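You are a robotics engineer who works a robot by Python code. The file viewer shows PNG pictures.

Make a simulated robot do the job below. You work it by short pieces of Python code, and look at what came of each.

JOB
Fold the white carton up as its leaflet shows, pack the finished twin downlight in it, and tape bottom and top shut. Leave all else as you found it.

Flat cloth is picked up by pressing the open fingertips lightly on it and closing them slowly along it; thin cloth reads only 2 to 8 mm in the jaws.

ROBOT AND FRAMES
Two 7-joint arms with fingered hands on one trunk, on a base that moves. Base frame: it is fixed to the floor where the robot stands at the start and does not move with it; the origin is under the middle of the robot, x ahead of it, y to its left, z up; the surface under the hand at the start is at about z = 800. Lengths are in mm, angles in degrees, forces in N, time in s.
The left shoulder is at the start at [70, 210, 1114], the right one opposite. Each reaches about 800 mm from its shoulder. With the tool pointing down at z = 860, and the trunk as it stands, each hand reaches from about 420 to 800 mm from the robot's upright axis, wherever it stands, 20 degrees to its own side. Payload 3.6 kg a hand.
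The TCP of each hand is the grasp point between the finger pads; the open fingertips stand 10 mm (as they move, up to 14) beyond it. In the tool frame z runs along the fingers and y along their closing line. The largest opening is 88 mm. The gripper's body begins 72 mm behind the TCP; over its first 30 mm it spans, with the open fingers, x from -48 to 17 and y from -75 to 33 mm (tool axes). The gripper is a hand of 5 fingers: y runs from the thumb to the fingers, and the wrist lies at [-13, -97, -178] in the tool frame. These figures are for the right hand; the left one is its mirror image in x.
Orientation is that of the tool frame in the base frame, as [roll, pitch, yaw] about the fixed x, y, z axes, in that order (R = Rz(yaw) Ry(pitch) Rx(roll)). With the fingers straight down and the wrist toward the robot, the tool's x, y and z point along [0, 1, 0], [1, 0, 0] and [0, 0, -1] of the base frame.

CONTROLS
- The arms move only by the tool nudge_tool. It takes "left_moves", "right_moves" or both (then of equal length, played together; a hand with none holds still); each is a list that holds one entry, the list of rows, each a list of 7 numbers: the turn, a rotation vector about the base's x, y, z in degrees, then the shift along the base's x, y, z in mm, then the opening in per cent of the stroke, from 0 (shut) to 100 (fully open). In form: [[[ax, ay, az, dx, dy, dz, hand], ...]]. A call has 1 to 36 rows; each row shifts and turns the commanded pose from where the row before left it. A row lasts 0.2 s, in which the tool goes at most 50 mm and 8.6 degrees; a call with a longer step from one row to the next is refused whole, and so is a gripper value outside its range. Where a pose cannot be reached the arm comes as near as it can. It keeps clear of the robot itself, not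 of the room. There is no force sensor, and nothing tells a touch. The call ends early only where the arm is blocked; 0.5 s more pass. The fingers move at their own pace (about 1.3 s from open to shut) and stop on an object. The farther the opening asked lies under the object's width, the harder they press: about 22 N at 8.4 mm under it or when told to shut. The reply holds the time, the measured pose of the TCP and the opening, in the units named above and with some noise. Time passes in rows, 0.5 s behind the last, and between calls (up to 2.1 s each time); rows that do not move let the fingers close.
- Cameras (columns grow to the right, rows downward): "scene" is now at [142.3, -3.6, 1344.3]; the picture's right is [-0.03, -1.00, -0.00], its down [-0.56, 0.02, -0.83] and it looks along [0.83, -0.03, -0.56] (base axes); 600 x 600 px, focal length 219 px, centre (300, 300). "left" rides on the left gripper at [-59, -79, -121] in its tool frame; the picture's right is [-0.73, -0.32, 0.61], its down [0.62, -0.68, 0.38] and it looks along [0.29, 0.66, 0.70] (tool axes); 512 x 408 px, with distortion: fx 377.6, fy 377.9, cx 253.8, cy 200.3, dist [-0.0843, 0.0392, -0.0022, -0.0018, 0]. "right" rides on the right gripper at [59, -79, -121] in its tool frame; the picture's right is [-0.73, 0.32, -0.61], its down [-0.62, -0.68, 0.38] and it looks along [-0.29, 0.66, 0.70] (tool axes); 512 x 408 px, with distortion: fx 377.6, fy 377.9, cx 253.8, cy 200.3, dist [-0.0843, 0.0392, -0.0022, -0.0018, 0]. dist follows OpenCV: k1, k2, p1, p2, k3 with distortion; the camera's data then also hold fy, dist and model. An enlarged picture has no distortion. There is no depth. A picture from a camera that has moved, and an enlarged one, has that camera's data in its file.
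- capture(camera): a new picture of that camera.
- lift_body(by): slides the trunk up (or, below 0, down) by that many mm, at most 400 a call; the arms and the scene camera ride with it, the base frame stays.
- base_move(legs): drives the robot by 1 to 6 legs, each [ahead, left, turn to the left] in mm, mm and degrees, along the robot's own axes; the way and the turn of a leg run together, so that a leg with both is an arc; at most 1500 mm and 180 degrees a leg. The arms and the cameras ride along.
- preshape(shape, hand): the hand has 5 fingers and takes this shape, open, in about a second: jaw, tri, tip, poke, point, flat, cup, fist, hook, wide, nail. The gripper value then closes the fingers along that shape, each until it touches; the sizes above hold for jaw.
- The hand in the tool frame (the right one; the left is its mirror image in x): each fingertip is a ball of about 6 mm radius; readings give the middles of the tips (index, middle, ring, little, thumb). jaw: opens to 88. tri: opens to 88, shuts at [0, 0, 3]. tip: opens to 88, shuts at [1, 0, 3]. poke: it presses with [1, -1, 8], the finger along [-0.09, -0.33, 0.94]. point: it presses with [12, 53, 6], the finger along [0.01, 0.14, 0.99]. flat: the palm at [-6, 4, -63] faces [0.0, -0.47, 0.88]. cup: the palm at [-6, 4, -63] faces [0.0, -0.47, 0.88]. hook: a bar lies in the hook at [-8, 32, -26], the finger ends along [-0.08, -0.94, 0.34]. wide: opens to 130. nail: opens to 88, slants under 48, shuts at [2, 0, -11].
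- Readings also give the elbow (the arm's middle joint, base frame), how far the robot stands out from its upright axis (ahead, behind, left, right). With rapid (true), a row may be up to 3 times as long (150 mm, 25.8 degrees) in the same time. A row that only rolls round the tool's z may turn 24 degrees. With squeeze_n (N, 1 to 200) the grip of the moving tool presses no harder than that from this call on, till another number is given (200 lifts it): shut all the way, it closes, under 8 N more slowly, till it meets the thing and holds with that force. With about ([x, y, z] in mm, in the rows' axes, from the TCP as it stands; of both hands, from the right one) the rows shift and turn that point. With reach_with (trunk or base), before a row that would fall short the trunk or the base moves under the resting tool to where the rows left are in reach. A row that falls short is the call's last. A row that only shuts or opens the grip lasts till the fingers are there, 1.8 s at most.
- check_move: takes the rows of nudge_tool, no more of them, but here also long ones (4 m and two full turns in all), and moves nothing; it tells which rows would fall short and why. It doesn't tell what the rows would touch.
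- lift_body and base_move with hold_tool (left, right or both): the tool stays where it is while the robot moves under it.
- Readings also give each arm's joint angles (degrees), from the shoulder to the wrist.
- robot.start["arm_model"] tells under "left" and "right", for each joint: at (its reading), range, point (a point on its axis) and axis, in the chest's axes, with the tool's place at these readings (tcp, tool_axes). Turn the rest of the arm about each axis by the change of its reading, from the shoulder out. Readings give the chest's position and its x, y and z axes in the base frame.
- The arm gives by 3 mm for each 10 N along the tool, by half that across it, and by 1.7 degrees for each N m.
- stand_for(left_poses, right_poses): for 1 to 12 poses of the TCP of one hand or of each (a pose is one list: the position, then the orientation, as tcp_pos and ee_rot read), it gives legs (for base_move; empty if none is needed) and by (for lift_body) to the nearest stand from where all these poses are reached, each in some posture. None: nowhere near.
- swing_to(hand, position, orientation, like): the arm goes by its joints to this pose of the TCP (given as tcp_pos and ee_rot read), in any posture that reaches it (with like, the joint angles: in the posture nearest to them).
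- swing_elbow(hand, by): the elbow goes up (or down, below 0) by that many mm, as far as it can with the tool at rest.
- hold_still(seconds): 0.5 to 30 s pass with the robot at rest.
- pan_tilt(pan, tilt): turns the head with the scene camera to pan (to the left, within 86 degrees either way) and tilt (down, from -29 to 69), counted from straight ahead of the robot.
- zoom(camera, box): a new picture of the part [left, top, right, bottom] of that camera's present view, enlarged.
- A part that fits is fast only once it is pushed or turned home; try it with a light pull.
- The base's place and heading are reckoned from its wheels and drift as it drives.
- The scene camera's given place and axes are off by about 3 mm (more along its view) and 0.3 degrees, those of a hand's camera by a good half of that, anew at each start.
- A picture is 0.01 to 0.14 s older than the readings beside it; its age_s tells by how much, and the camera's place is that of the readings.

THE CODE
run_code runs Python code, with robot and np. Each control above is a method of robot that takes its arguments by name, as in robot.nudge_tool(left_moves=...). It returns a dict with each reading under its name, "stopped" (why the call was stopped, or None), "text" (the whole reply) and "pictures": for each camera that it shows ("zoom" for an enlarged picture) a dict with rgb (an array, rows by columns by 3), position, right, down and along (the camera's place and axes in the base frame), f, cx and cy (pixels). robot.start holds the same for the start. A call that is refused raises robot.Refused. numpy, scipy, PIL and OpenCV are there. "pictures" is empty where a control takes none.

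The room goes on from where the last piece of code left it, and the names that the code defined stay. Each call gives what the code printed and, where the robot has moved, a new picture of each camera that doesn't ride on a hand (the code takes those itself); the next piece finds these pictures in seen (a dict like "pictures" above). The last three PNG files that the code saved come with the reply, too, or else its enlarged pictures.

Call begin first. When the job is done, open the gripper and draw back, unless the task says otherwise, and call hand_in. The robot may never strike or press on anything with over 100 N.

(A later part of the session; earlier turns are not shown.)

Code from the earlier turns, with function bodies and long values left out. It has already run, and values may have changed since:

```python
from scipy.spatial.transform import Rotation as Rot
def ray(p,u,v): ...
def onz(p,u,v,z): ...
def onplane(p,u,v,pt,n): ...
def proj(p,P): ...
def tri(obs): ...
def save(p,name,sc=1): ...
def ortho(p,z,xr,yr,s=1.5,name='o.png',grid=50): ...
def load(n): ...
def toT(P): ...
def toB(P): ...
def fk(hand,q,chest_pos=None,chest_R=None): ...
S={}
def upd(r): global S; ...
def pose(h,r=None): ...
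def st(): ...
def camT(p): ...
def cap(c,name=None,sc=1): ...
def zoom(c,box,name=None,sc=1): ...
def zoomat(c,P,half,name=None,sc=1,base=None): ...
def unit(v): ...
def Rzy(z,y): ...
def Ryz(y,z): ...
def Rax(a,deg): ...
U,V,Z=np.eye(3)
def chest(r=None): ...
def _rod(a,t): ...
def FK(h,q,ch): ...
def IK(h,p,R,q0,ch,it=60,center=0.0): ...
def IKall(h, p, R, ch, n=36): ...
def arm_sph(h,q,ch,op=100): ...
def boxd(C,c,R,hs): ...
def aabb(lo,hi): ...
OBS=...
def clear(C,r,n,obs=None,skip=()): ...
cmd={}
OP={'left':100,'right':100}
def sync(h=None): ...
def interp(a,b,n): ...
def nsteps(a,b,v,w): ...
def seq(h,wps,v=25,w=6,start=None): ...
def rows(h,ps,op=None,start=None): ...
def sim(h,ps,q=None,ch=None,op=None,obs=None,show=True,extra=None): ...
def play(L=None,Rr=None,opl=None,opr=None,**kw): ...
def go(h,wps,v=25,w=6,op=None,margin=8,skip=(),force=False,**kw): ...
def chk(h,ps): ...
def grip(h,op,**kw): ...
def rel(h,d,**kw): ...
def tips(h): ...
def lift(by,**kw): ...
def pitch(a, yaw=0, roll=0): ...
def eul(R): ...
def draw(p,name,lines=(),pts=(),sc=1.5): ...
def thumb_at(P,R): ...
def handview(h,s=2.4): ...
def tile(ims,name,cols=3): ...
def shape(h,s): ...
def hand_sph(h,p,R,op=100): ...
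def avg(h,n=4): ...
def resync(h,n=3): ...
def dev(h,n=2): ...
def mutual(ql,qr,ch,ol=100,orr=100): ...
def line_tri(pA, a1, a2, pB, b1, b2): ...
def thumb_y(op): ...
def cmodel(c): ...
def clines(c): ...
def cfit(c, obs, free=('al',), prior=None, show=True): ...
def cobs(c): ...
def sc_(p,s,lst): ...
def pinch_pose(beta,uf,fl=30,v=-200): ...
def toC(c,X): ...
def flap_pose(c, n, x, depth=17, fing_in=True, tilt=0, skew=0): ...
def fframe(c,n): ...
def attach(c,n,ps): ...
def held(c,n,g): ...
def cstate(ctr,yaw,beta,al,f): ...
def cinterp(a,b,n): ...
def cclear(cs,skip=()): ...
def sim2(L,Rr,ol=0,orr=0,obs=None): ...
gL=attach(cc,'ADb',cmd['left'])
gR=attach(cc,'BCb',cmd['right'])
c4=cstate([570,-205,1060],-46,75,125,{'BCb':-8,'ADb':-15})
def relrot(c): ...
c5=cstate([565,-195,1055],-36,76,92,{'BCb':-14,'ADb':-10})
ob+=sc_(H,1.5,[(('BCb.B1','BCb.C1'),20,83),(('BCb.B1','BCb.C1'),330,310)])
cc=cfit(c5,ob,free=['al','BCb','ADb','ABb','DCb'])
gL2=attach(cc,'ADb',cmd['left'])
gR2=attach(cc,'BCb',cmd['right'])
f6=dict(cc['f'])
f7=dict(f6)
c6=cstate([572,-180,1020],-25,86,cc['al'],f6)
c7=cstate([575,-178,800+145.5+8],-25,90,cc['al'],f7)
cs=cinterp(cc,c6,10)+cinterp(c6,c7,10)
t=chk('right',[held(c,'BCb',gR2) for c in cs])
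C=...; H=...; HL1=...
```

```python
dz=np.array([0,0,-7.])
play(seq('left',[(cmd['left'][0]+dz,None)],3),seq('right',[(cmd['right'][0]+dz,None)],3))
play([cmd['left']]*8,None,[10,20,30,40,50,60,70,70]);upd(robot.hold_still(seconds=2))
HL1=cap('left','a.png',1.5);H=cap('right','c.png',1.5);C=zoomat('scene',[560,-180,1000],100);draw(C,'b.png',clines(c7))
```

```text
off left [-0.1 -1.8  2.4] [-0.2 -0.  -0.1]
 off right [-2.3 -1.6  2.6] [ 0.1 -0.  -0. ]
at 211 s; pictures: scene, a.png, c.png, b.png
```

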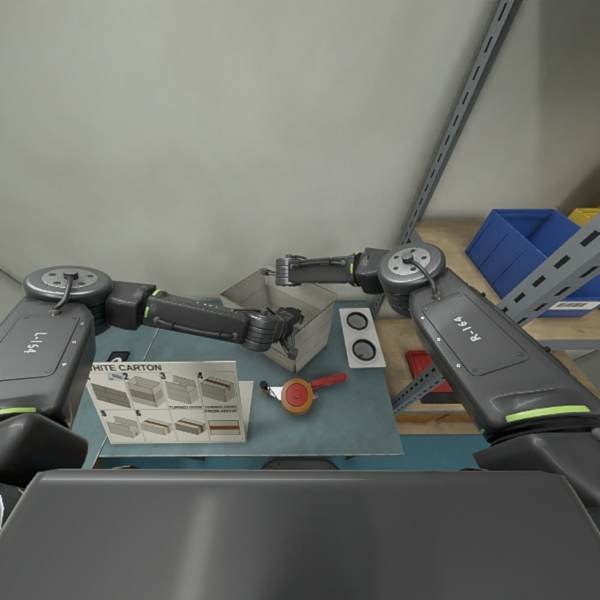

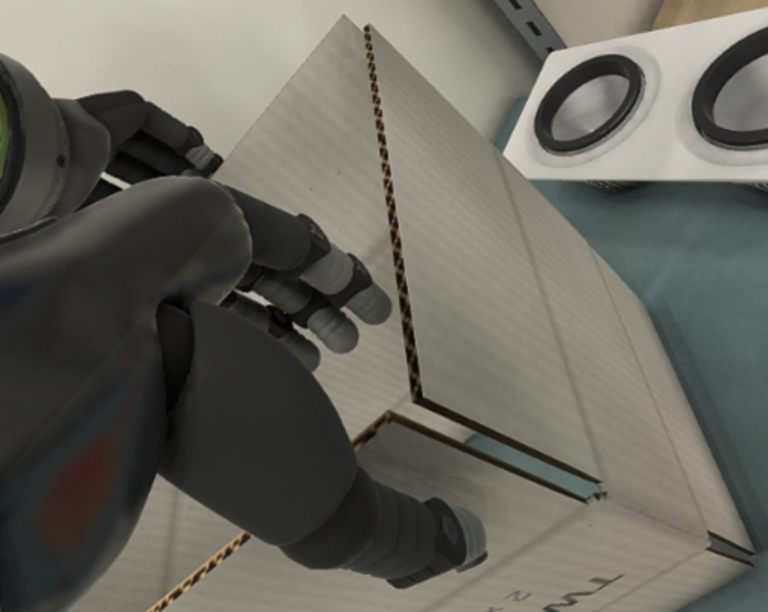

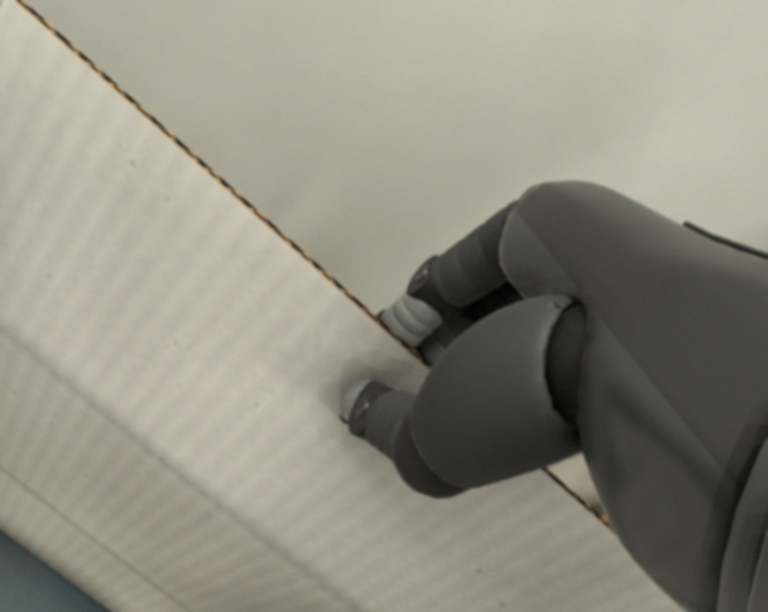

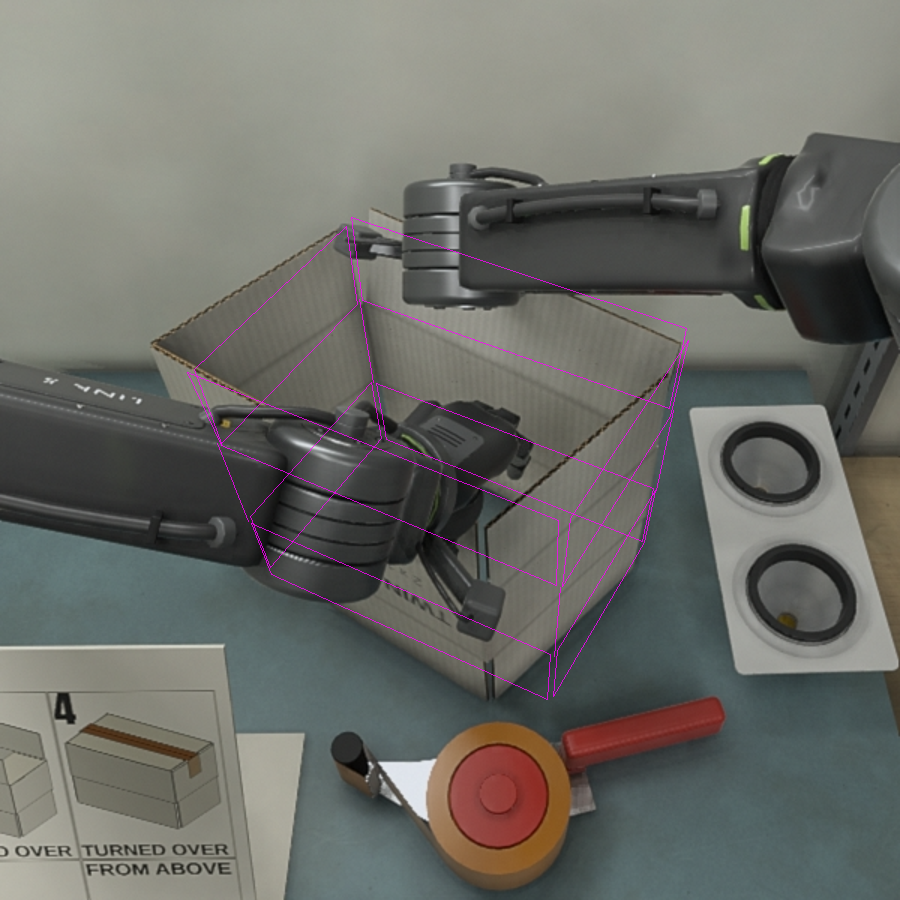

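```python
ob=sc_(C,1.5,[('BCb.C1',683,343),('BCb.B1',372,208),('ADb.A1',151,344),('DCb.D1',488,530),('DCb.C1',679,366),('DCt.D1',496,698),('DCb.D0',488,588)])
ob+=sc_(HL1,1.5,[('ADb.D1',390,414),('DCb.D1',416,400),('DCb.C1',367,26),('BCb.C1',346,15),('ADb.D0',587,500),(('ADb.A1','ADb.D1'),160,604),('DCt.D1',755,556)])
ob+=sc_(H,1.5,[(('BCb.B1','BCb.C1'),40,19),(('BCb.B1','BCb.C1'),340,282)])
cc=cfit(c7,ob,free=['al','BCb','ADb','ABb','DCb']);relrot(cc)
print(attach(cc,'ADb',pose('left'))[0],attach(cc,'BCb',pose('right'))[0])
tp=flap_pose(cc,'ADb',240,depth=21);print(tp[0],cmd['left'][0])
gL=attach(cc,'ADb',tp);gR=attach(cc,'BCb',cmd['right'])
for ct4,y4,b in[([560,-215,1060],-55,75),([555,-225,1060],-62,75),([555,-225,1060],-55,70)]:
    c3=cstate([565,-190,1050],-40,80,85,{'BCb':-5,'ADb':-8});c4=cstate(ct4,y4,b,145,{'BCb':-8,'ADb':-15})
    cs=cinterp(cc,c3,10)+cinterp(c3,c4,18);print(cclear(cs))
    sim2([held(c,'ADb',gL) for c in cs],[held(c,'BCb',gR) for c in cs]);print(chk('right',[held(c,'BCb',gR) for c in cs])[:200])
```

```text
fit [1.0, 0.7, 1.6, 2.0, 9.7, 2.0, 2.6, 1.1, 3.1, 2.1, 1.1, 4.2, 1.0, 3.7, 1.2, 0.2] al 76.2 {'BCb': np.float64(-17.9), 'ADb': np.float64(-1.2), 'ABb': np.float64(1.5), 'DCb': np.float64(-2.0)} ctr [ 574.  -153.4  951. ] x [-0.534, -0.845, 0.01] z [-0.001, 0.013, 1.0]
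L [-5.2  4.7 -1. ] R [24.4 -4.5 -9.2]
[-261.2   20.8   25.5] [131.3   1.7  21. ]
[ 456.5 -175.8 1075.7] [ 462.  -203.1 1072. ]
{'table': (10, 0), 'wall': (28, 27), 'roll': (36, 3), 'handle': (48, 5), 'dl': (26, 7), 'roll2': (14, 2)}
left 28 rows; unreachable [] 0 | clear {} | q [75, 49, -111, 141, -10, -42, 81]
right 28 rows; unreachable [(21, 2, 1), (22, 4, 2), (23, 5, 3)] 7 | clear {} | q [105, -22, -142, 59, 74, -80, 128]
mutual (2, 'k2', 'wrist') 9
every row is in reach
right fingertips at the last pose, as now bent (base frame): [[670.0, -80.0, 1198.0], [662.0, -91.0, 1197.0], [653.0, -103.0, 1197.0], [642.0, -110.0, 1207.0], [661.0, -78.0, 119
{'table': (10, 0), 'wall': (29, 27), 'roll': (36, 3), 'handle': (48, 5), 'dl': (26, 7), 'roll2': (14, 2)}
left 28 rows; unreachable [] 0 | clear {} | q [77, 54, -112, 140, -8, -29, 77]
right 28 rows; unreachable [(20, 4, 2), (21, 6, 3), (22, 8, 3)] 8 | clear {} | q [107, -22, -146, 60, 81, -80, 131]
mutual (2, 'k2', 'wrist') 9
every row is in reach
right fingertips at the last pose, as now bent (base frame): [[670.0, -101.0, 1198.0], [660.0, -111.0, 1197.0], [651.0, -121.0, 1198.0], [639.0, -127.0, 1207.0], [661.0, -97.0, 1
{'table': (10, 0), 'wall': (27, 27), 'roll': (36, 3), 'handle': (47, 16), 'dl': (26, 7), 'roll2': (14, 2)}
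left 28 rows; unreachable [] 0 | clear {} | q [68, 50, -110, 141, -23, -42, 86]
right 28 rows; unreachable [(19, 2, 1), (20, 4, 2), (21, 6, 3)] 9 | clear {} | q [108, -22, -143, 65, 73, -80, 132]
mutual (2, 'k2', 'wrist') 9
every row is in reach
right fingertips at the last pose, as now bent (base frame): [[658.0, -83.0, 1200.0], [650.0, -94.0, 1200.0], [641.0, -105.0, 1200.0], [630.0, -111.0, 1210.0], [649.0, -80.0, 119
at 211 s; pictures: scene
```

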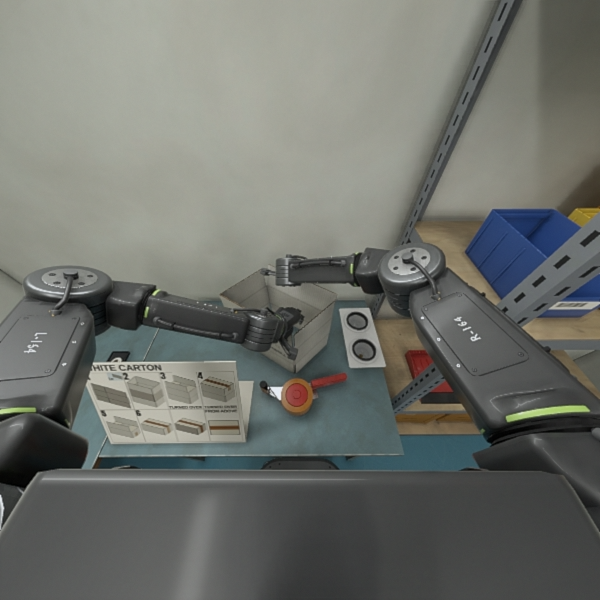

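```python
play(seq('left',[tp],8,3),None,50);grip('left',0);print(S['left_opening'],S['left_fingertips'])
c3=cstate([568,-185,1045],-40,80,88,{'BCb':-22,'ADb':-8});c4=cstate([555,-220,1055],-54,74,136,{'BCb':-24,'ADb':-15})
cs=cinterp(cc,c3,12)+cinterp(c3,c4,18);print(cclear(cs))
sim2([held(c,'ADb',gL) for c in cs],[held(c,'BCb',gR) for c in cs]);t=chk('right',[held(c,'BCb',gR) for c in cs]);print(t[:200])
if 'short' not in t:
    play([held(c,'ADb',gL) for c in cs],[held(c,'BCb',gR) for c in cs]);st()
    HL1=cap('left','a.png',1.5);H=cap('right','c.png',1.5);C=zoomat('scene',[540,-200,1080],120);draw(C,'b.png',clines(c4))
```

```text
0.0 [[-5.9, 0.8, 3.5], [7.3, 1.1, 3.6], [24.1, 0.9, 1.0], [35.9, -0.8, -9.9], [-0.3, -8.7, 1.9]]
{'table': (8, 0), 'wall': (33, 29), 'roll': (36, 3), 'handle': (44, 17), 'dl': (32, 9), 'roll2': (14, 2)}
left 30 rows; unreachable [] 0 | clear {} | q [71, 50, -111, 141, -15, -43, 82]
right 30 rows; unreachable [] 0 | clear {} | q [104, -13, -132, 60, 75, -80, 123]
mutual (41, 'k2', 'wrist') 0
every row is in reach
right fingertips at the last pose, as now bent (base frame): [[679.0, -110.0, 1194.0], [668.0, -121.0, 1193.0], [661.0, -132.0, 1193.0], [653.0, -141.0, 1203.0], [668.0, -106.0, 
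 off left [3.1 0.3 1. ] [-0.1 -0.2 -0.1]
 off right [-2.9 -0.7  2.2] [0.4 0.1 0.2]
left T [ 359.1 -229.5 1151.9] y [0.5, -0.69, 0.52] z [0.3, -0.42, -0.86] open 0.0 jaw q [72, 50, -110, 142, -14, -42, 82] elb [ 273.7  201.1 1326.8]
right T [ 638.5 -220.6 1194.9] y [0.67, -0.68, 0.28] z [0.25, -0.15, -0.96] open 7.2 jaw q [105, -12, -130, 62, 73, -81, 124] elb [ 359.2 -354.9 1462.6]
base T [  -1.9 -229. ] 0.1 chest z 1404.0 t 221.2
at 221 s; pictures: scene, a.png, c.png, b.png
```

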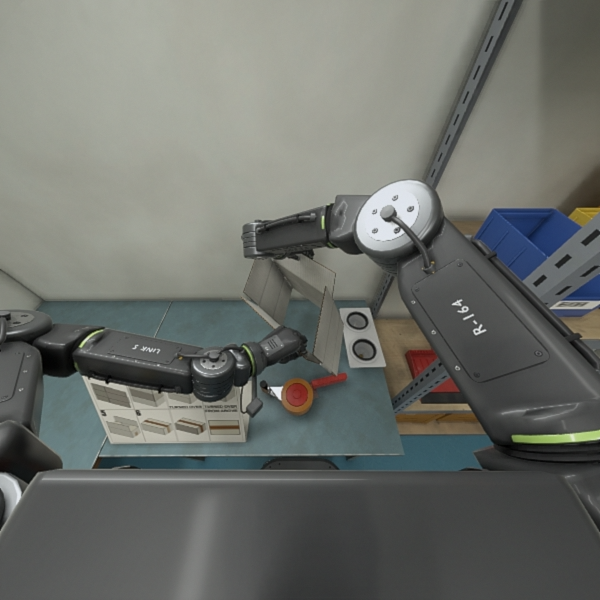

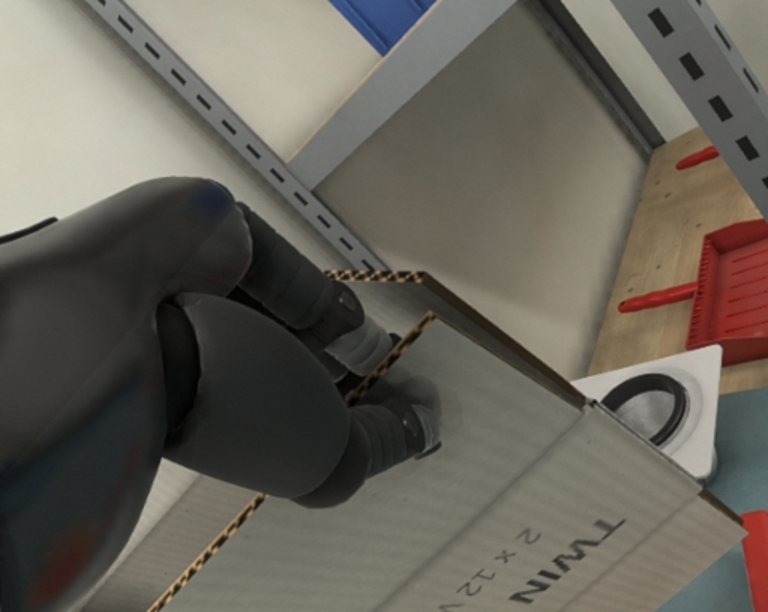

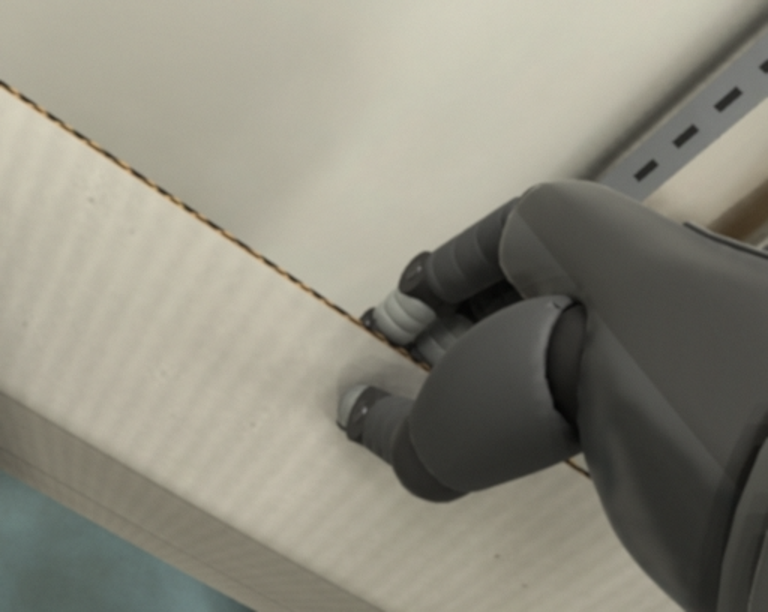

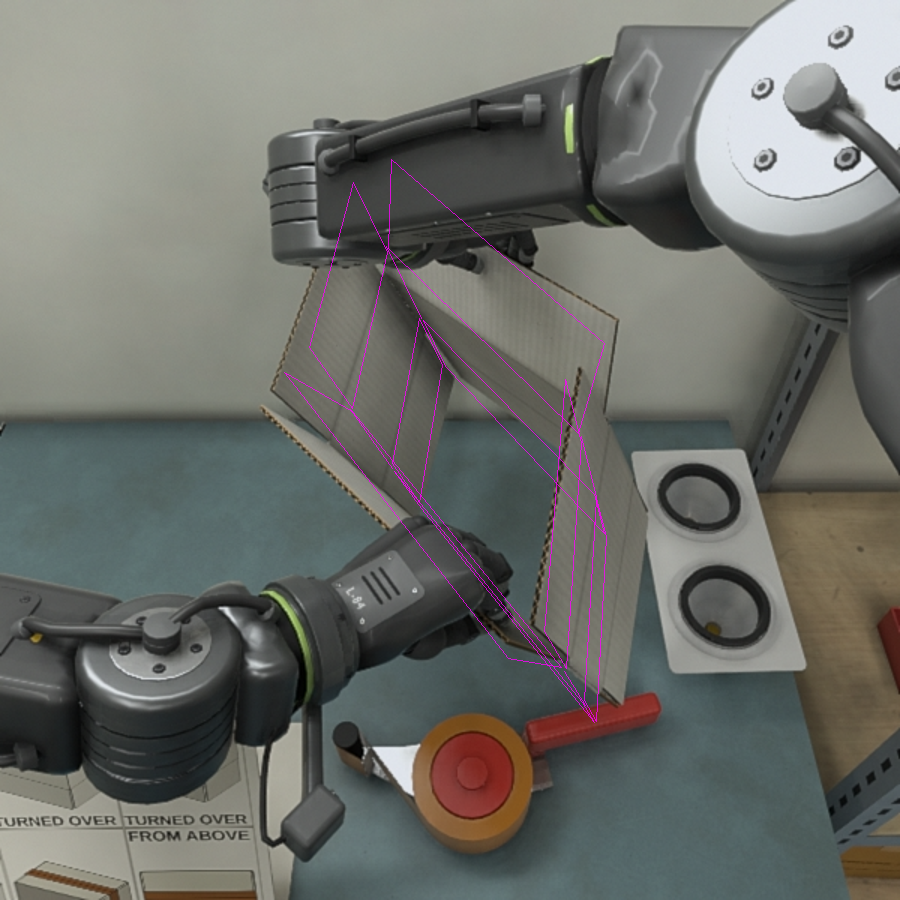

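```python
ob=sc_(C,1.5,[('BCb.C1',617,320),('ADb.A1',261,408),('ABb.A1',273,390),('DCb.D1',533,624),('DCb.C1',581,367),('DCt.D1',623,705),('DCt.C1',647,512),('ABt.B1',453,378)])
ob+=sc_(HL1,1.5,[('ADb.D1',433,314),('DCb.D1',422,276),('ADb.D0',583,411),(('ADb.A1','ADb.D1'),160,603),('DCt.D1',746,528),(('DCb.D1','DCb.C1'),330,275)])
ob+=sc_(H,1.5,[(('BCb.B1','BCb.C1'),20,96),(('BCb.B1','BCb.C1'),330,303)])
cc=cfit(c4,ob,free=['al','BCb','ADb','ABb','DCb']);relrot(cc)
```

```text
fit [1.7, 3.4, 0.6, 0.9, 2.4, 1.8, 6.7, 0.6, 0.5, 1.5, 2.5, 0.0, 7.0, 0.2, 0.9, 1.4] al 122.1 {'BCb': np.float64(-31.1), 'ADb': np.float64(-7.9), 'ABb': np.float64(1.5), 'DCb': np.float64(-1.9)} ctr [ 550.9 -221.9 1050.7] x [-0.734, -0.673, 0.091] z [-0.189, 0.331, 0.924]
L [-1.2  1.2  8.4] R [25.9 -9.5 -2.8]
at 221 s; pictures: none, as the robot has not moved
```

```python
c4b=cstate([553,-223,1055],-56,74,143,{'BCb':-24,'ADb':-15})
c5=cstate([565,-185,1045],-35,82,94,{'BCb':-22,'ADb':-8});c6=cstate([572,-165,1000],-20,88,91,{'BCb':-20,'ADb':-4});c7=cstate([572,-165,955],-17,90,91,{'BCb':-19,'ADb':-3})
cs=cinterp(c4,c4b,4);cs2=cinterp(c4b,c5,16)+cinterp(c5,c6,8)+cinterp(c6,c7,6);print(cclear(cs+cs2))
sim2([held(c,'ADb',gL) for c in cs+cs2],[held(c,'BCb',gR) for c in cs+cs2]);t=chk('right',[held(c,'BCb',gR) for c in cs+cs2]);print(t[:200])
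if 'short' not in t:
    play([held(c,'ADb',gL) for c in cs],[held(c,'BCb',gR) for c in cs]);upd(robot.hold_still(seconds=1))
    C=zoomat('scene',[540,-200,1080],120);draw(C,'a.png',clines(c4b))
    play([held(c,'ADb',gL) for c in cs2],[held(c,'BCb',gR) for c in cs2]);st()
    HL1=cap('left','c.png',1.5);H=cap('right');C=zoomat('scene',[560,-180,1000],100);draw(C,'b.png',clines(c7))
```

```text
{'table': (8, 33), 'wall': (33, 0), 'roll': (39, 22), 'handle': (42, 24), 'dl': (42, 19), 'roll2': (37, 23)}
left 34 rows; unreachable [] 0 | clear {} | q [77, 25, -106, 115, 28, -72, 89]
right 34 rows; unreachable [] 0 | clear {} | q [90, -8, -135, 49, 69, -40, 96]
mutual (47, 'wrist', 'fa3') 33
every row is in reach
right fingertips at the last pose, as now bent (base frame): [[706.0, -64.0, 1075.0], [706.0, -78.0, 1074.0], [707.0, -93.0, 1073.0], [708.0, -108.0, 1082.0], [697.0, -71.0, 1076
 off right [-3.1 -0.1  2. ] [ 0.2 -0.1  0.1]
 off right [-1.3 -2.9 -0.2] [ 0.1 -0.1 -0.2]
left T [ 454.8 -239.3 1079.4] y [0.95, -0.3, 0.06] z [0.06, -0.01, -1.0] open 0.0 jaw q [77, 25, -106, 115, 27, -72, 90] elb [ 350.6   82.1 1333. ]
right T [ 676.4 -191.2 1075.2] y [0.98, -0.16, 0.11] z [0.12, 0.08, -0.99] open 7.3 jaw q [81, -2, -112, 51, 50, -50, 90] elb [ 368.7 -403.8 1352. ]
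base T [  -1.9 -229. ] 0.1 chest z 1406.7 t 231.2
at 231 s; pictures: scene, a.png, c.png, b.png
```

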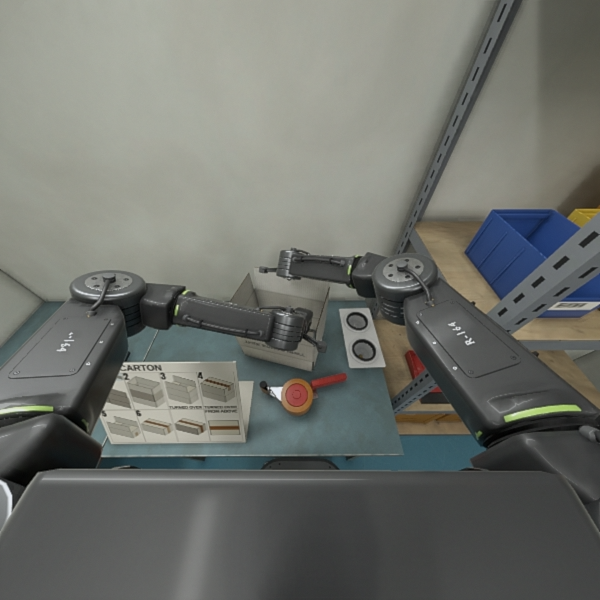

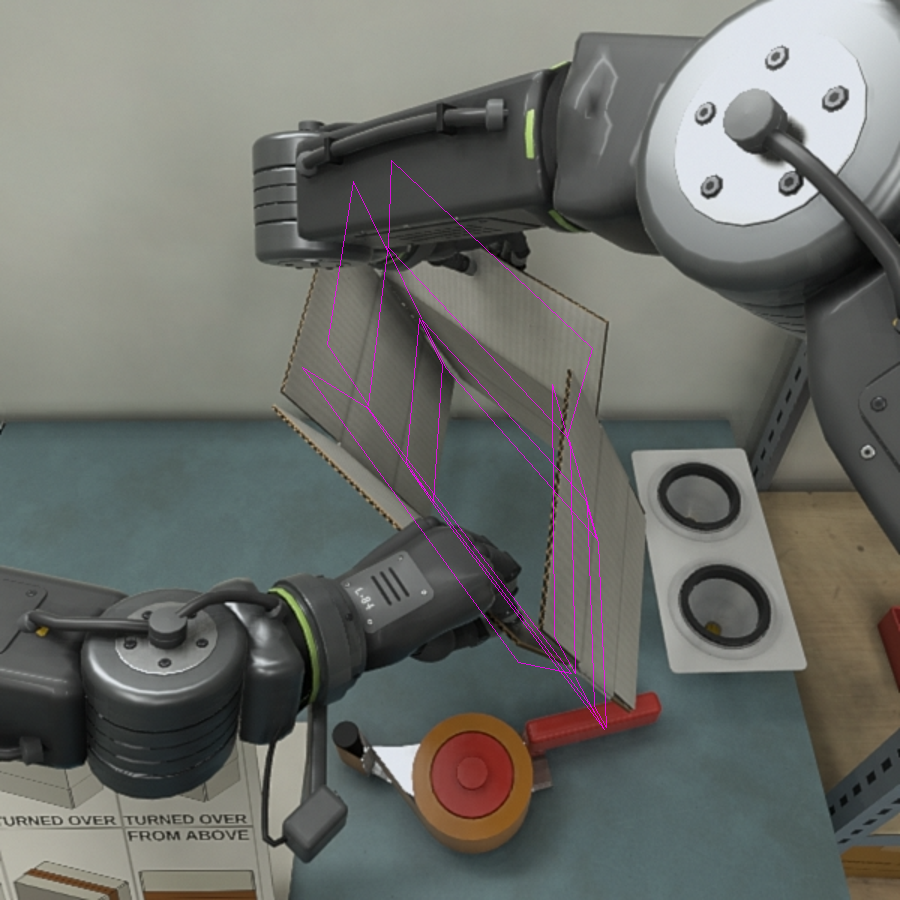

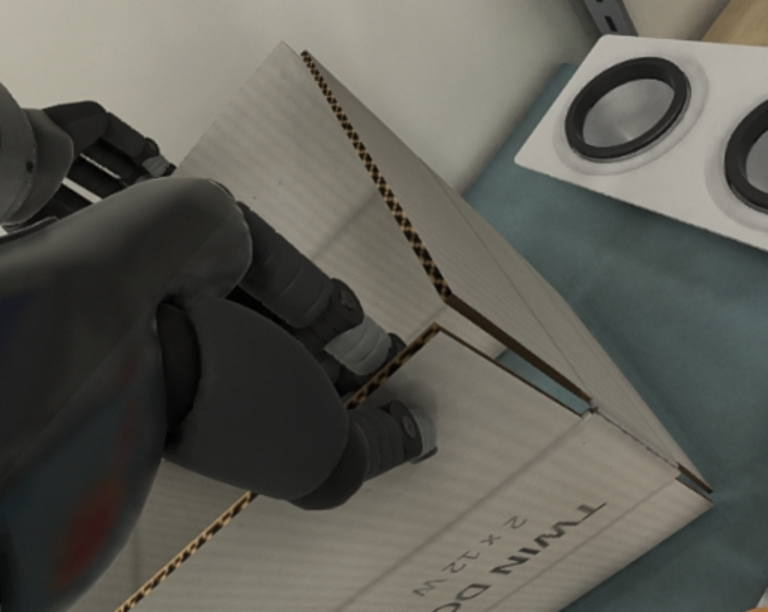

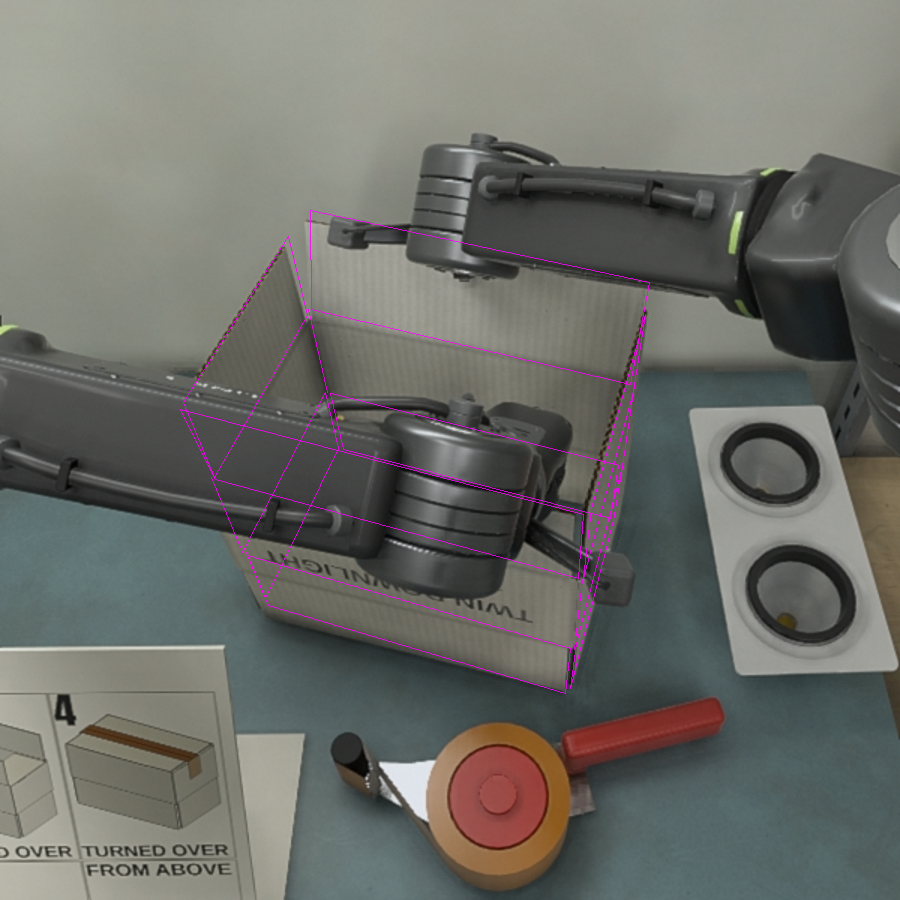

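```python
dz=np.array([0,0,-5.])
play(seq('left',[(cmd['left'][0]+dz,None)],3),seq('right',[(cmd['right'][0]+dz,None)],3))
play([cmd['left']]*5,[cmd['right']]*5,[10,20,30,40,50],[10,20,30,40,50])
L=seq('left',[(cmd['left'][0]+[0,0,50],None),([470,-60,1170],pitch(15,-15)),([520,90,1190],pitch(20,-20))]);Rr=seq('right',[(cmd['right'][0]+[-5,0,50],None),([600,-300,1150],pitch(15,0)),([520,-400,1170],pitch(25,15))])
n=max(len(L),len(Rr));L+=[L[-1]]*(n-len(L));Rr+=[Rr[-1]]*(n-len(Rr));sim2(L,Rr,50,50)
play(L,Rr);st()
C=zoomat('scene',[560,-170,1000],85);draw(C,'b.png',clines(c7));H=cap('right','a.png',1.5);HL1=cap('left','c.png',1.5)
```

```text
off right [-2.6 -1.1 -0.3] [ 0.2 -0.1 -0.2]
left 17 rows; unreachable [] 0 | clear {} | q [96, 84, -112, 117, 51, -22, 38]
right 17 rows; unreachable [] 0 | clear {'shelf': (-46, 'elbow', 9)} | q [97, 60, -123, 127, 3, -48, 97]
mutual (37, 'k1', 'cam') 5
STOPPED: stopped in row 10 (right hand): the arm was blocked; the commanded pose is now the measured one
left T [ 465.4 -113.9 1155.5] y [0.94, -0.27, 0.2] z [0.19, -0.05, -0.98] open 43.2 jaw q [86, 52, -106, 133, 24, -65, 84] elb [ 279.2  206.4 1380.8]
right T [ 615.2 -271.5 1140.6] y [0.97, -0.04, 0.23] z [0.23, 0.02, -0.97] open 42.9 jaw q [90, 23, -111, 94, 34, -63, 98] elb [ 361.7 -531.5 1400.5]
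base T [  -2. -229.] 0.1 chest z 1406.7 t 238.3
at 238 s; pictures: scene, b.png, a.png, c.png
```

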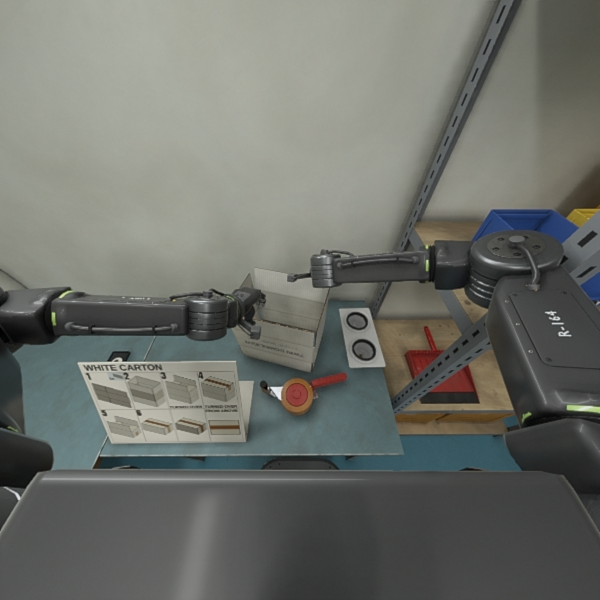

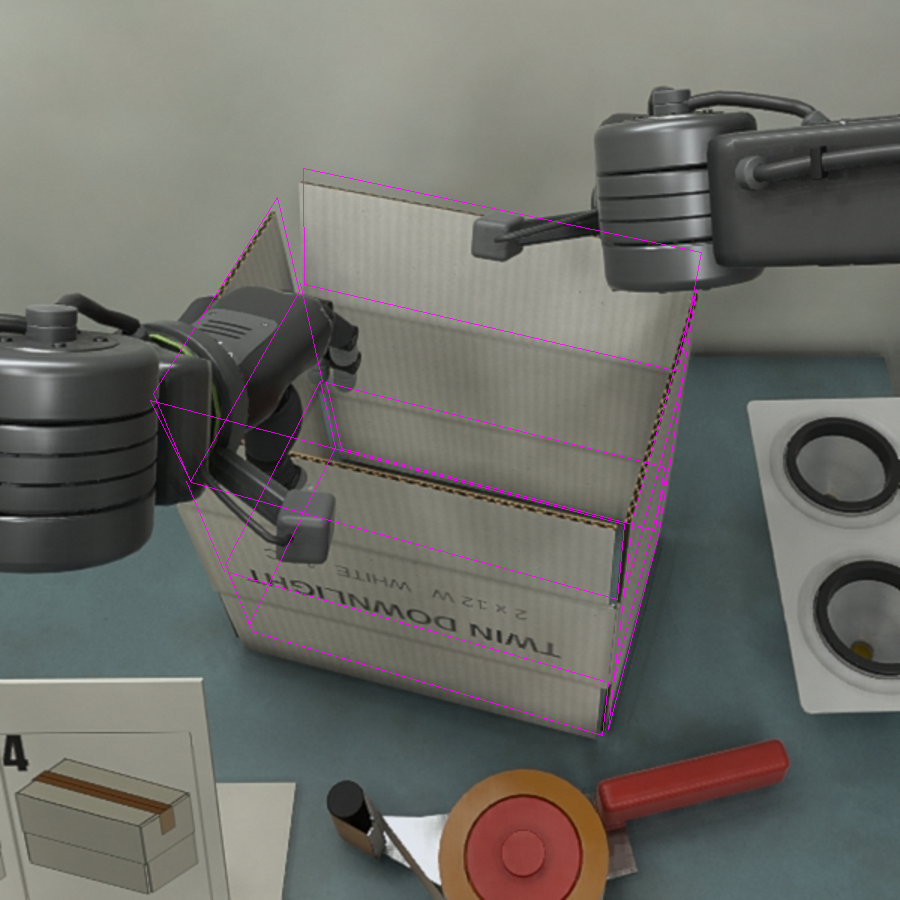

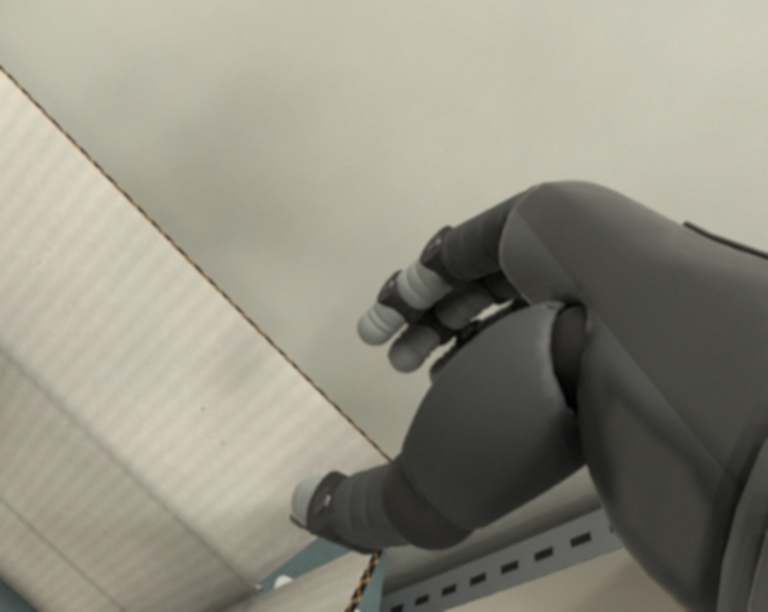

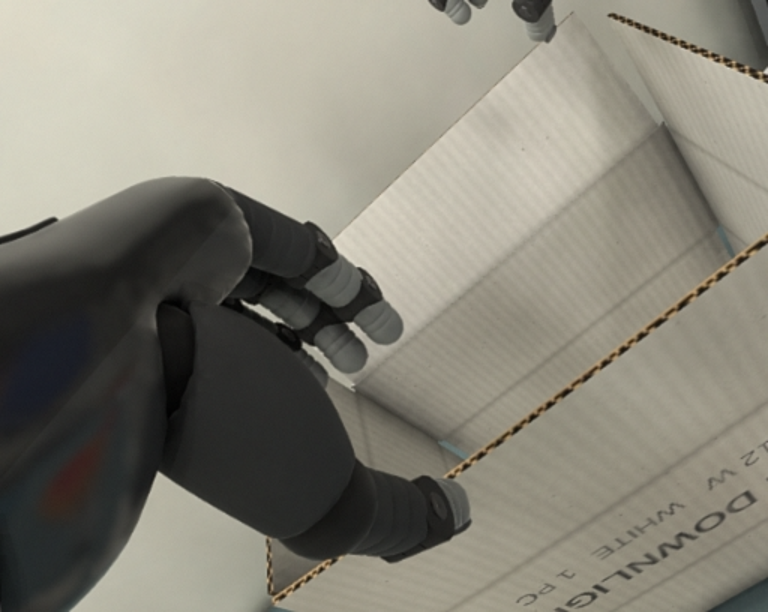

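```python
_play=play
HARD=('shelf','leaflet','wall','brace','leafback')
def play(L=None,Rr=None,opl=None,opr=None,unsafe=False,**kw):
    if not unsafe:
        qs={}
        for h,ps,op in(('left',L,opl),('right',Rr,opr)):
            if ps:
                o=OP[h] if op is None else float(np.max(op))
                qs[h],bad,best=sim(h,ps,op=o,show=False,obs={k:OBS[k] for k in HARD})
                low={k:v for k,v in best.items() if v[0]<(5 if k!='shelf' else 0)}
                if low: raise RuntimeError(f'{h} too close: {low}')
        n=max(len(v) for v in qs.values());g=lambda h,i: qs[h][min(i,len(qs[h])-1)] if h in qs else S[h+'_joint angles']
        m=min(mutual(g('left',i),g('right',i),chest(),OP['left'],OP['right']) for i in range(0,n))
        if m[0]<0: raise RuntimeError(f'hands too close: {m}')
    return _play(L,Rr,opl,opr,**kw)
upd(robot.base_move(legs=[[0,90,0]]));sync();st()
upd(robot.swing_elbow(hand='right',by=-130));sync();st()
upd(robot.pan_tilt(pan=-55,tilt=25));cap('scene','a.png',1.4);upd(robot.pan_tilt(pan=0,tilt=50));
```

```text
left T [ 465.4  -27.  1154.9] y [0.94, -0.26, 0.2] z [0.19, -0.06, -0.98] open 43.2 jaw q [86, 52, -106, 133, 24, -65, 85] elb [ 277.   298.1 1382.2]
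right T [ 616.7 -182.4 1141.2] y [0.97, -0.04, 0.23] z [0.23, 0.02, -0.97] open 42.9 jaw q [90, 23, -111, 94, 34, -63, 98] elb [ 362.8 -440.  1398.4]
base T [  -4.7 -138.4] 0.3 chest z 1406.5 t 240.3
left T [ 466.   -24.6 1155.1] y [0.94, -0.27, 0.2] z [0.19, -0.06, -0.98] open 43.2 jaw q [86, 52, -106, 133, 24, -65, 84] elb [ 277.   298.1 1382.2]
right T [ 616.2 -180.6 1143.1] y [0.97, -0.04, 0.22] z [0.23, 0.02, -0.97] open 42.9 jaw q [61, 24, -71, 94, 18, -76, 70] elb [ 327.8 -444.5 1272.1]
base T [  -4.7 -138.4] 0.3 chest z 1406.0 t 241.7
at 245 s; pictures: scene, a.png
```

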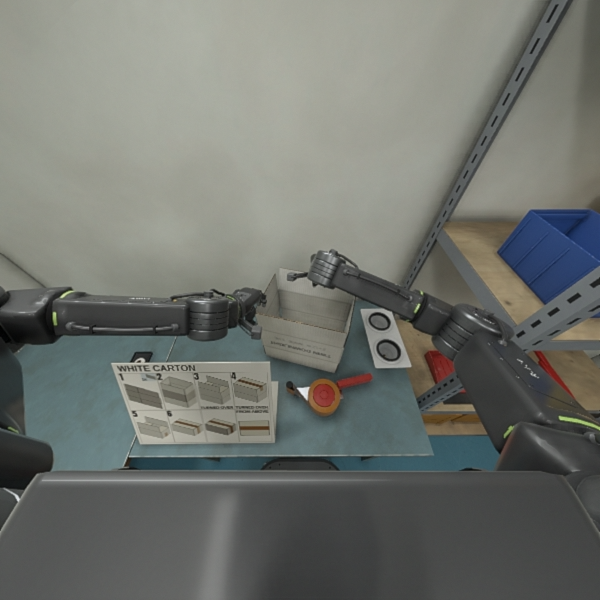

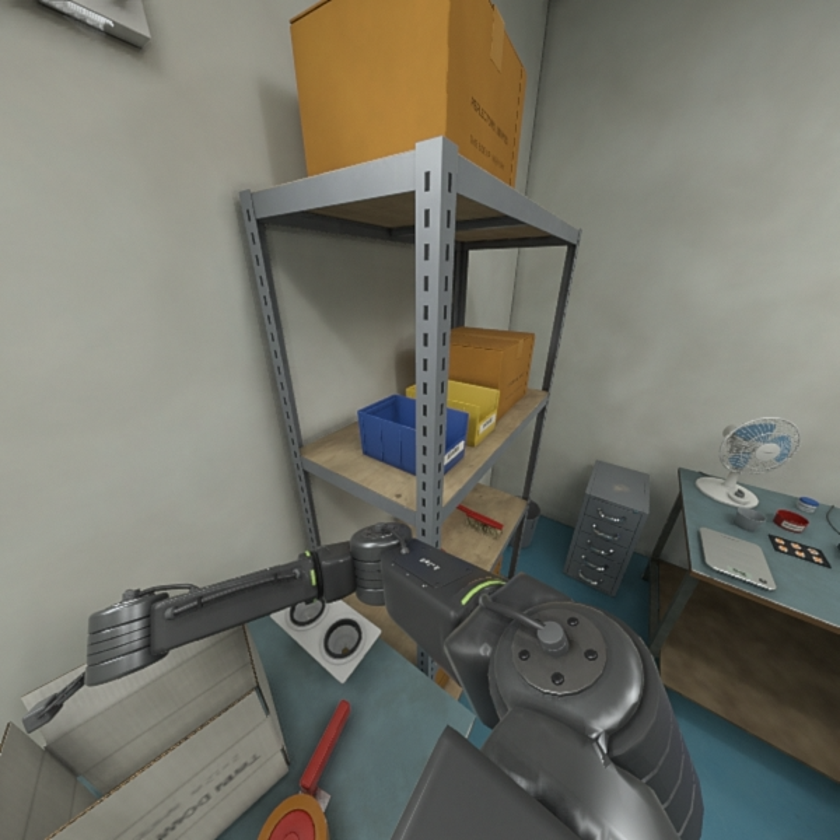

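```python
L=seq('left',[([500,110,1190],pitch(22,-30))]);Rr=seq('right',[([540,-370,1150],pitch(30,30))])
n=max(len(L),len(Rr));L+=[L[-1]]*(n-len(L));Rr+=[Rr[-1]]*(n-len(Rr));sim2(L,Rr,50,50)
play(L,Rr);st()
C=zoomat('scene',[560,-170,1000],80);draw(C,'b.png',clines(c7));H=cap('right','a.png',1.5);HL1=cap('left','c.png',1.5)
```

```text
left 9 rows; unreachable [] 0 | clear {} | q [97, 80, -116, 123, 43, -20, 44]
right 9 rows; unreachable [] 0 | clear {'shelf': (29, 'fa3', 8)} | q [51, 72, -73, 113, 21, -13, 53]
mutual (102, 'pp1', 'cam') 0
 off left [-0.7 -0.6  2.7] [-0.1  0.2  0.3]
left T [ 499.3  109.4 1192.7] y [0.81, -0.46, 0.37] z [0.32, -0.19, -0.93] open 43.2 jaw q [94, 81, -112, 124, 44, -21, 42] elb [ 148.6  370.2 1399.9]
right T [ 540.6 -369.4 1149.9] y [0.75, 0.43, 0.5] z [0.43, 0.25, -0.87] open 42.9 jaw q [49, 72, -71, 113, 21, -14, 54] elb [ 163.8 -632.  1335.1]
base T [  -4.7 -138.4] 0.3 chest z 1406.1 t 248.1
at 248 s; pictures: scene, b.png, a.png, c.png
```

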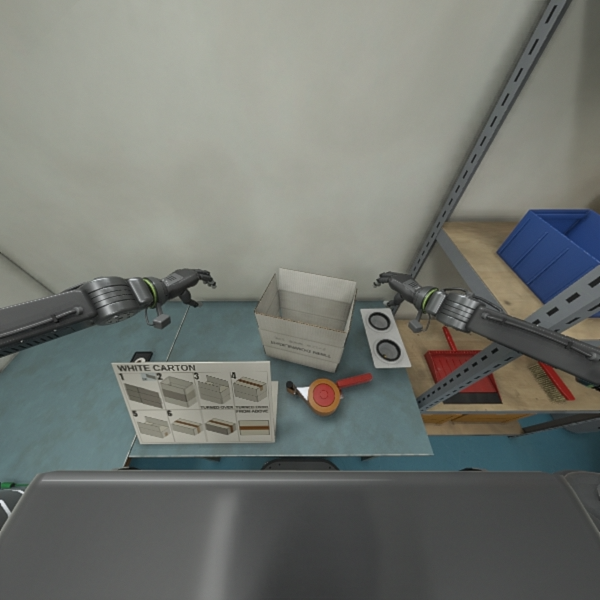

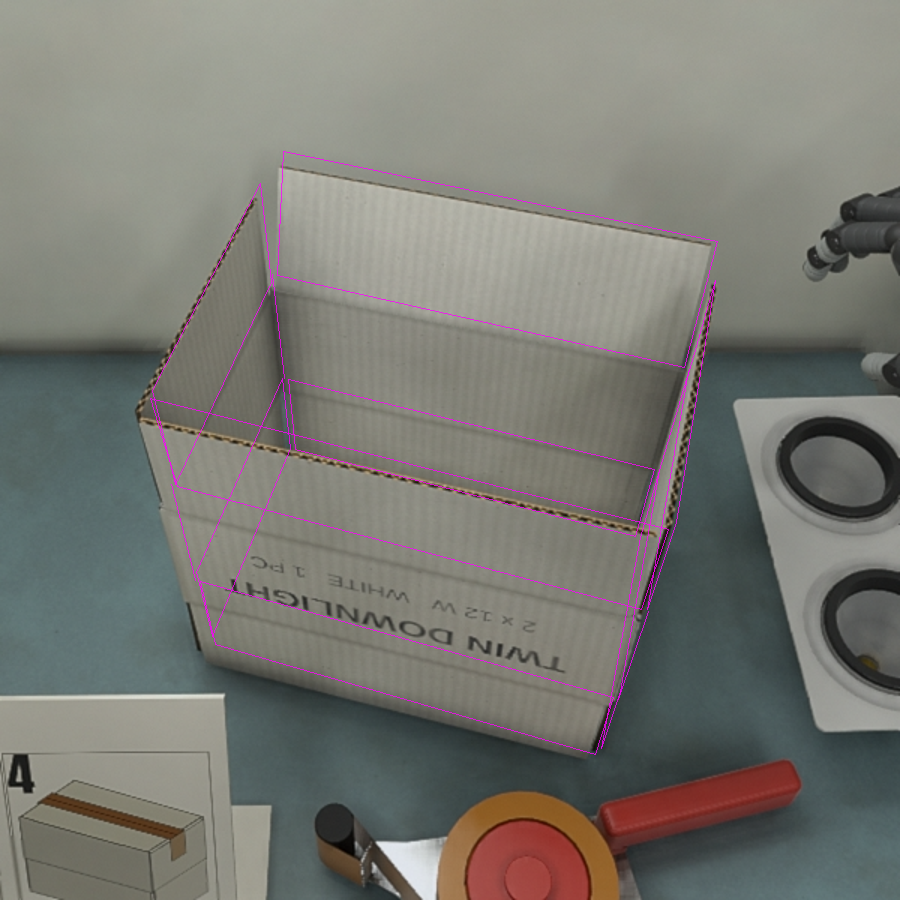

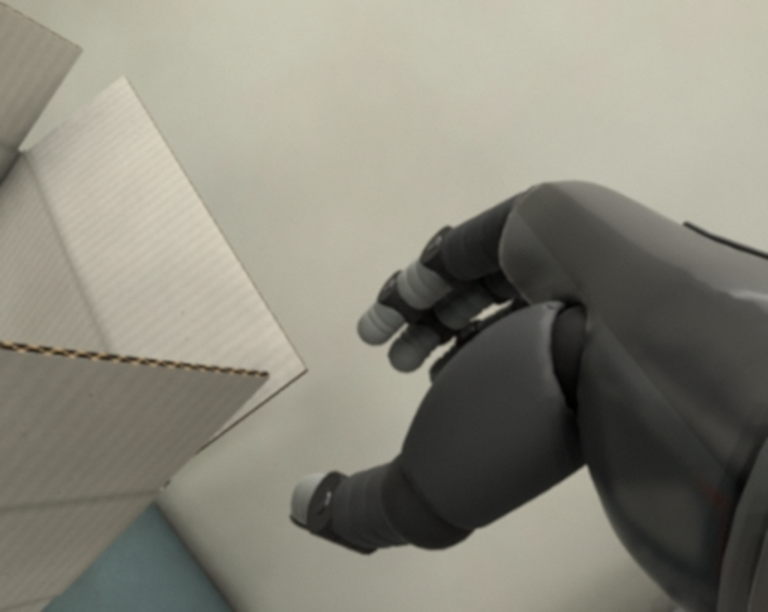

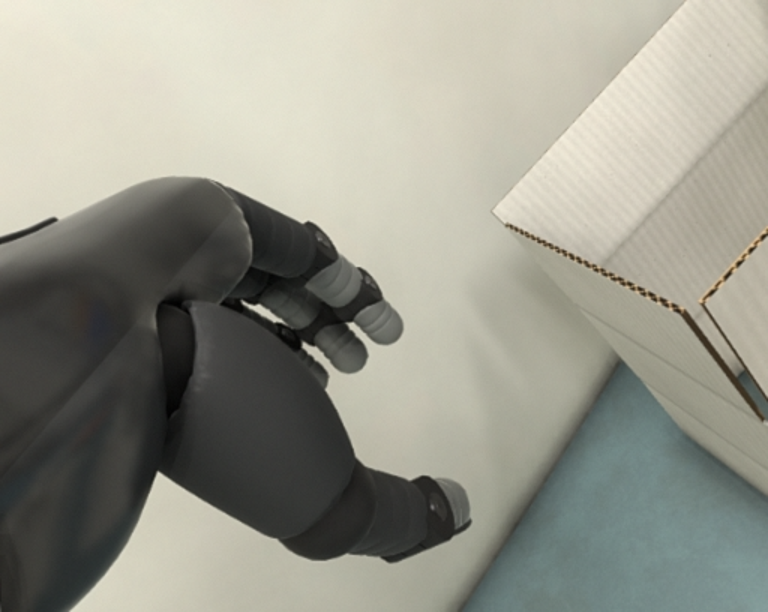

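```python
ob=sc_(C,1.5,[('BCb.C1',712,245),('BCb.B1',279,167),('ADb.A1',142,420),('ABb.A1',138,413),('ABb.B1',254,199),('ADb.D1',656,535),('DCb.D1',668,529),('DCb.C1',713,285),('ADt.D1',586,757),('ADt.A1',207,664),('ADb.A0',165,508),('BCb.B0',276,289)])
ob+=sc_(HL1,1.5,[('BCb.B1',492,212),('ABb.B1',506,226),('ABb.A1',683,310),('ADb.A1',702,301)])
ob+=sc_(H,1.5,[('BCb.B1',125,76),('BCb.C1',306,371),('DCb.C1',268,374),('ABb.B1',82,47),('BCb.B0',22,150)])
cc=cfit(c7,ob,free=['al','BCb','ADb','ABb','DCb'])
P=cmodel(cc);print({k:P[k] for k in('Ab','Bb','Cb','Db','ADt.A1','BCt.C1','ABb.A1','DCb.C1')})
draw(C,'b.png',clines(cc))
```

```text
fit [0.4, 0.5, 1.8, 2.3, 1.8, 1.6, 1.5, 1.3, 2.0, 3.3, 2.8, 3.1, 2.7, 3.5, 0.4, 0.6, 1.0, 0.3, 1.8, 1.4, 1.7] al 88.0 {'BCb': np.float64(-20.9), 'ADb': np.float64(-3.4), 'ABb': np.float64(-1.4), 'DCb': np.float64(-0.8)} ctr [ 568.4 -161.6  948.5] x [-0.258, -0.966, 0.001] z [0.002, 0.001, 1.0]
{'Ab': array([ 520.8,   -1.3, 1004.7]), 'Bb': array([ 688.2,  -52.2, 1004.4]), 'Cb': array([ 616.2, -321.8, 1004.8]), 'Db': array([ 448.8, -270.8, 1005. ]), 'ADt.A1': array([519.5,  -4.7, 802.9]), 'BCt.C1': array([ 616.6, -318.8,  802.9]), 'ABb.A1': array([ 524.8,   -0.1, 1089.7]), 'DCb.C1': array([ 612.9, -321.9, 1089.8])}
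at 248 s; pictures: b.png
```

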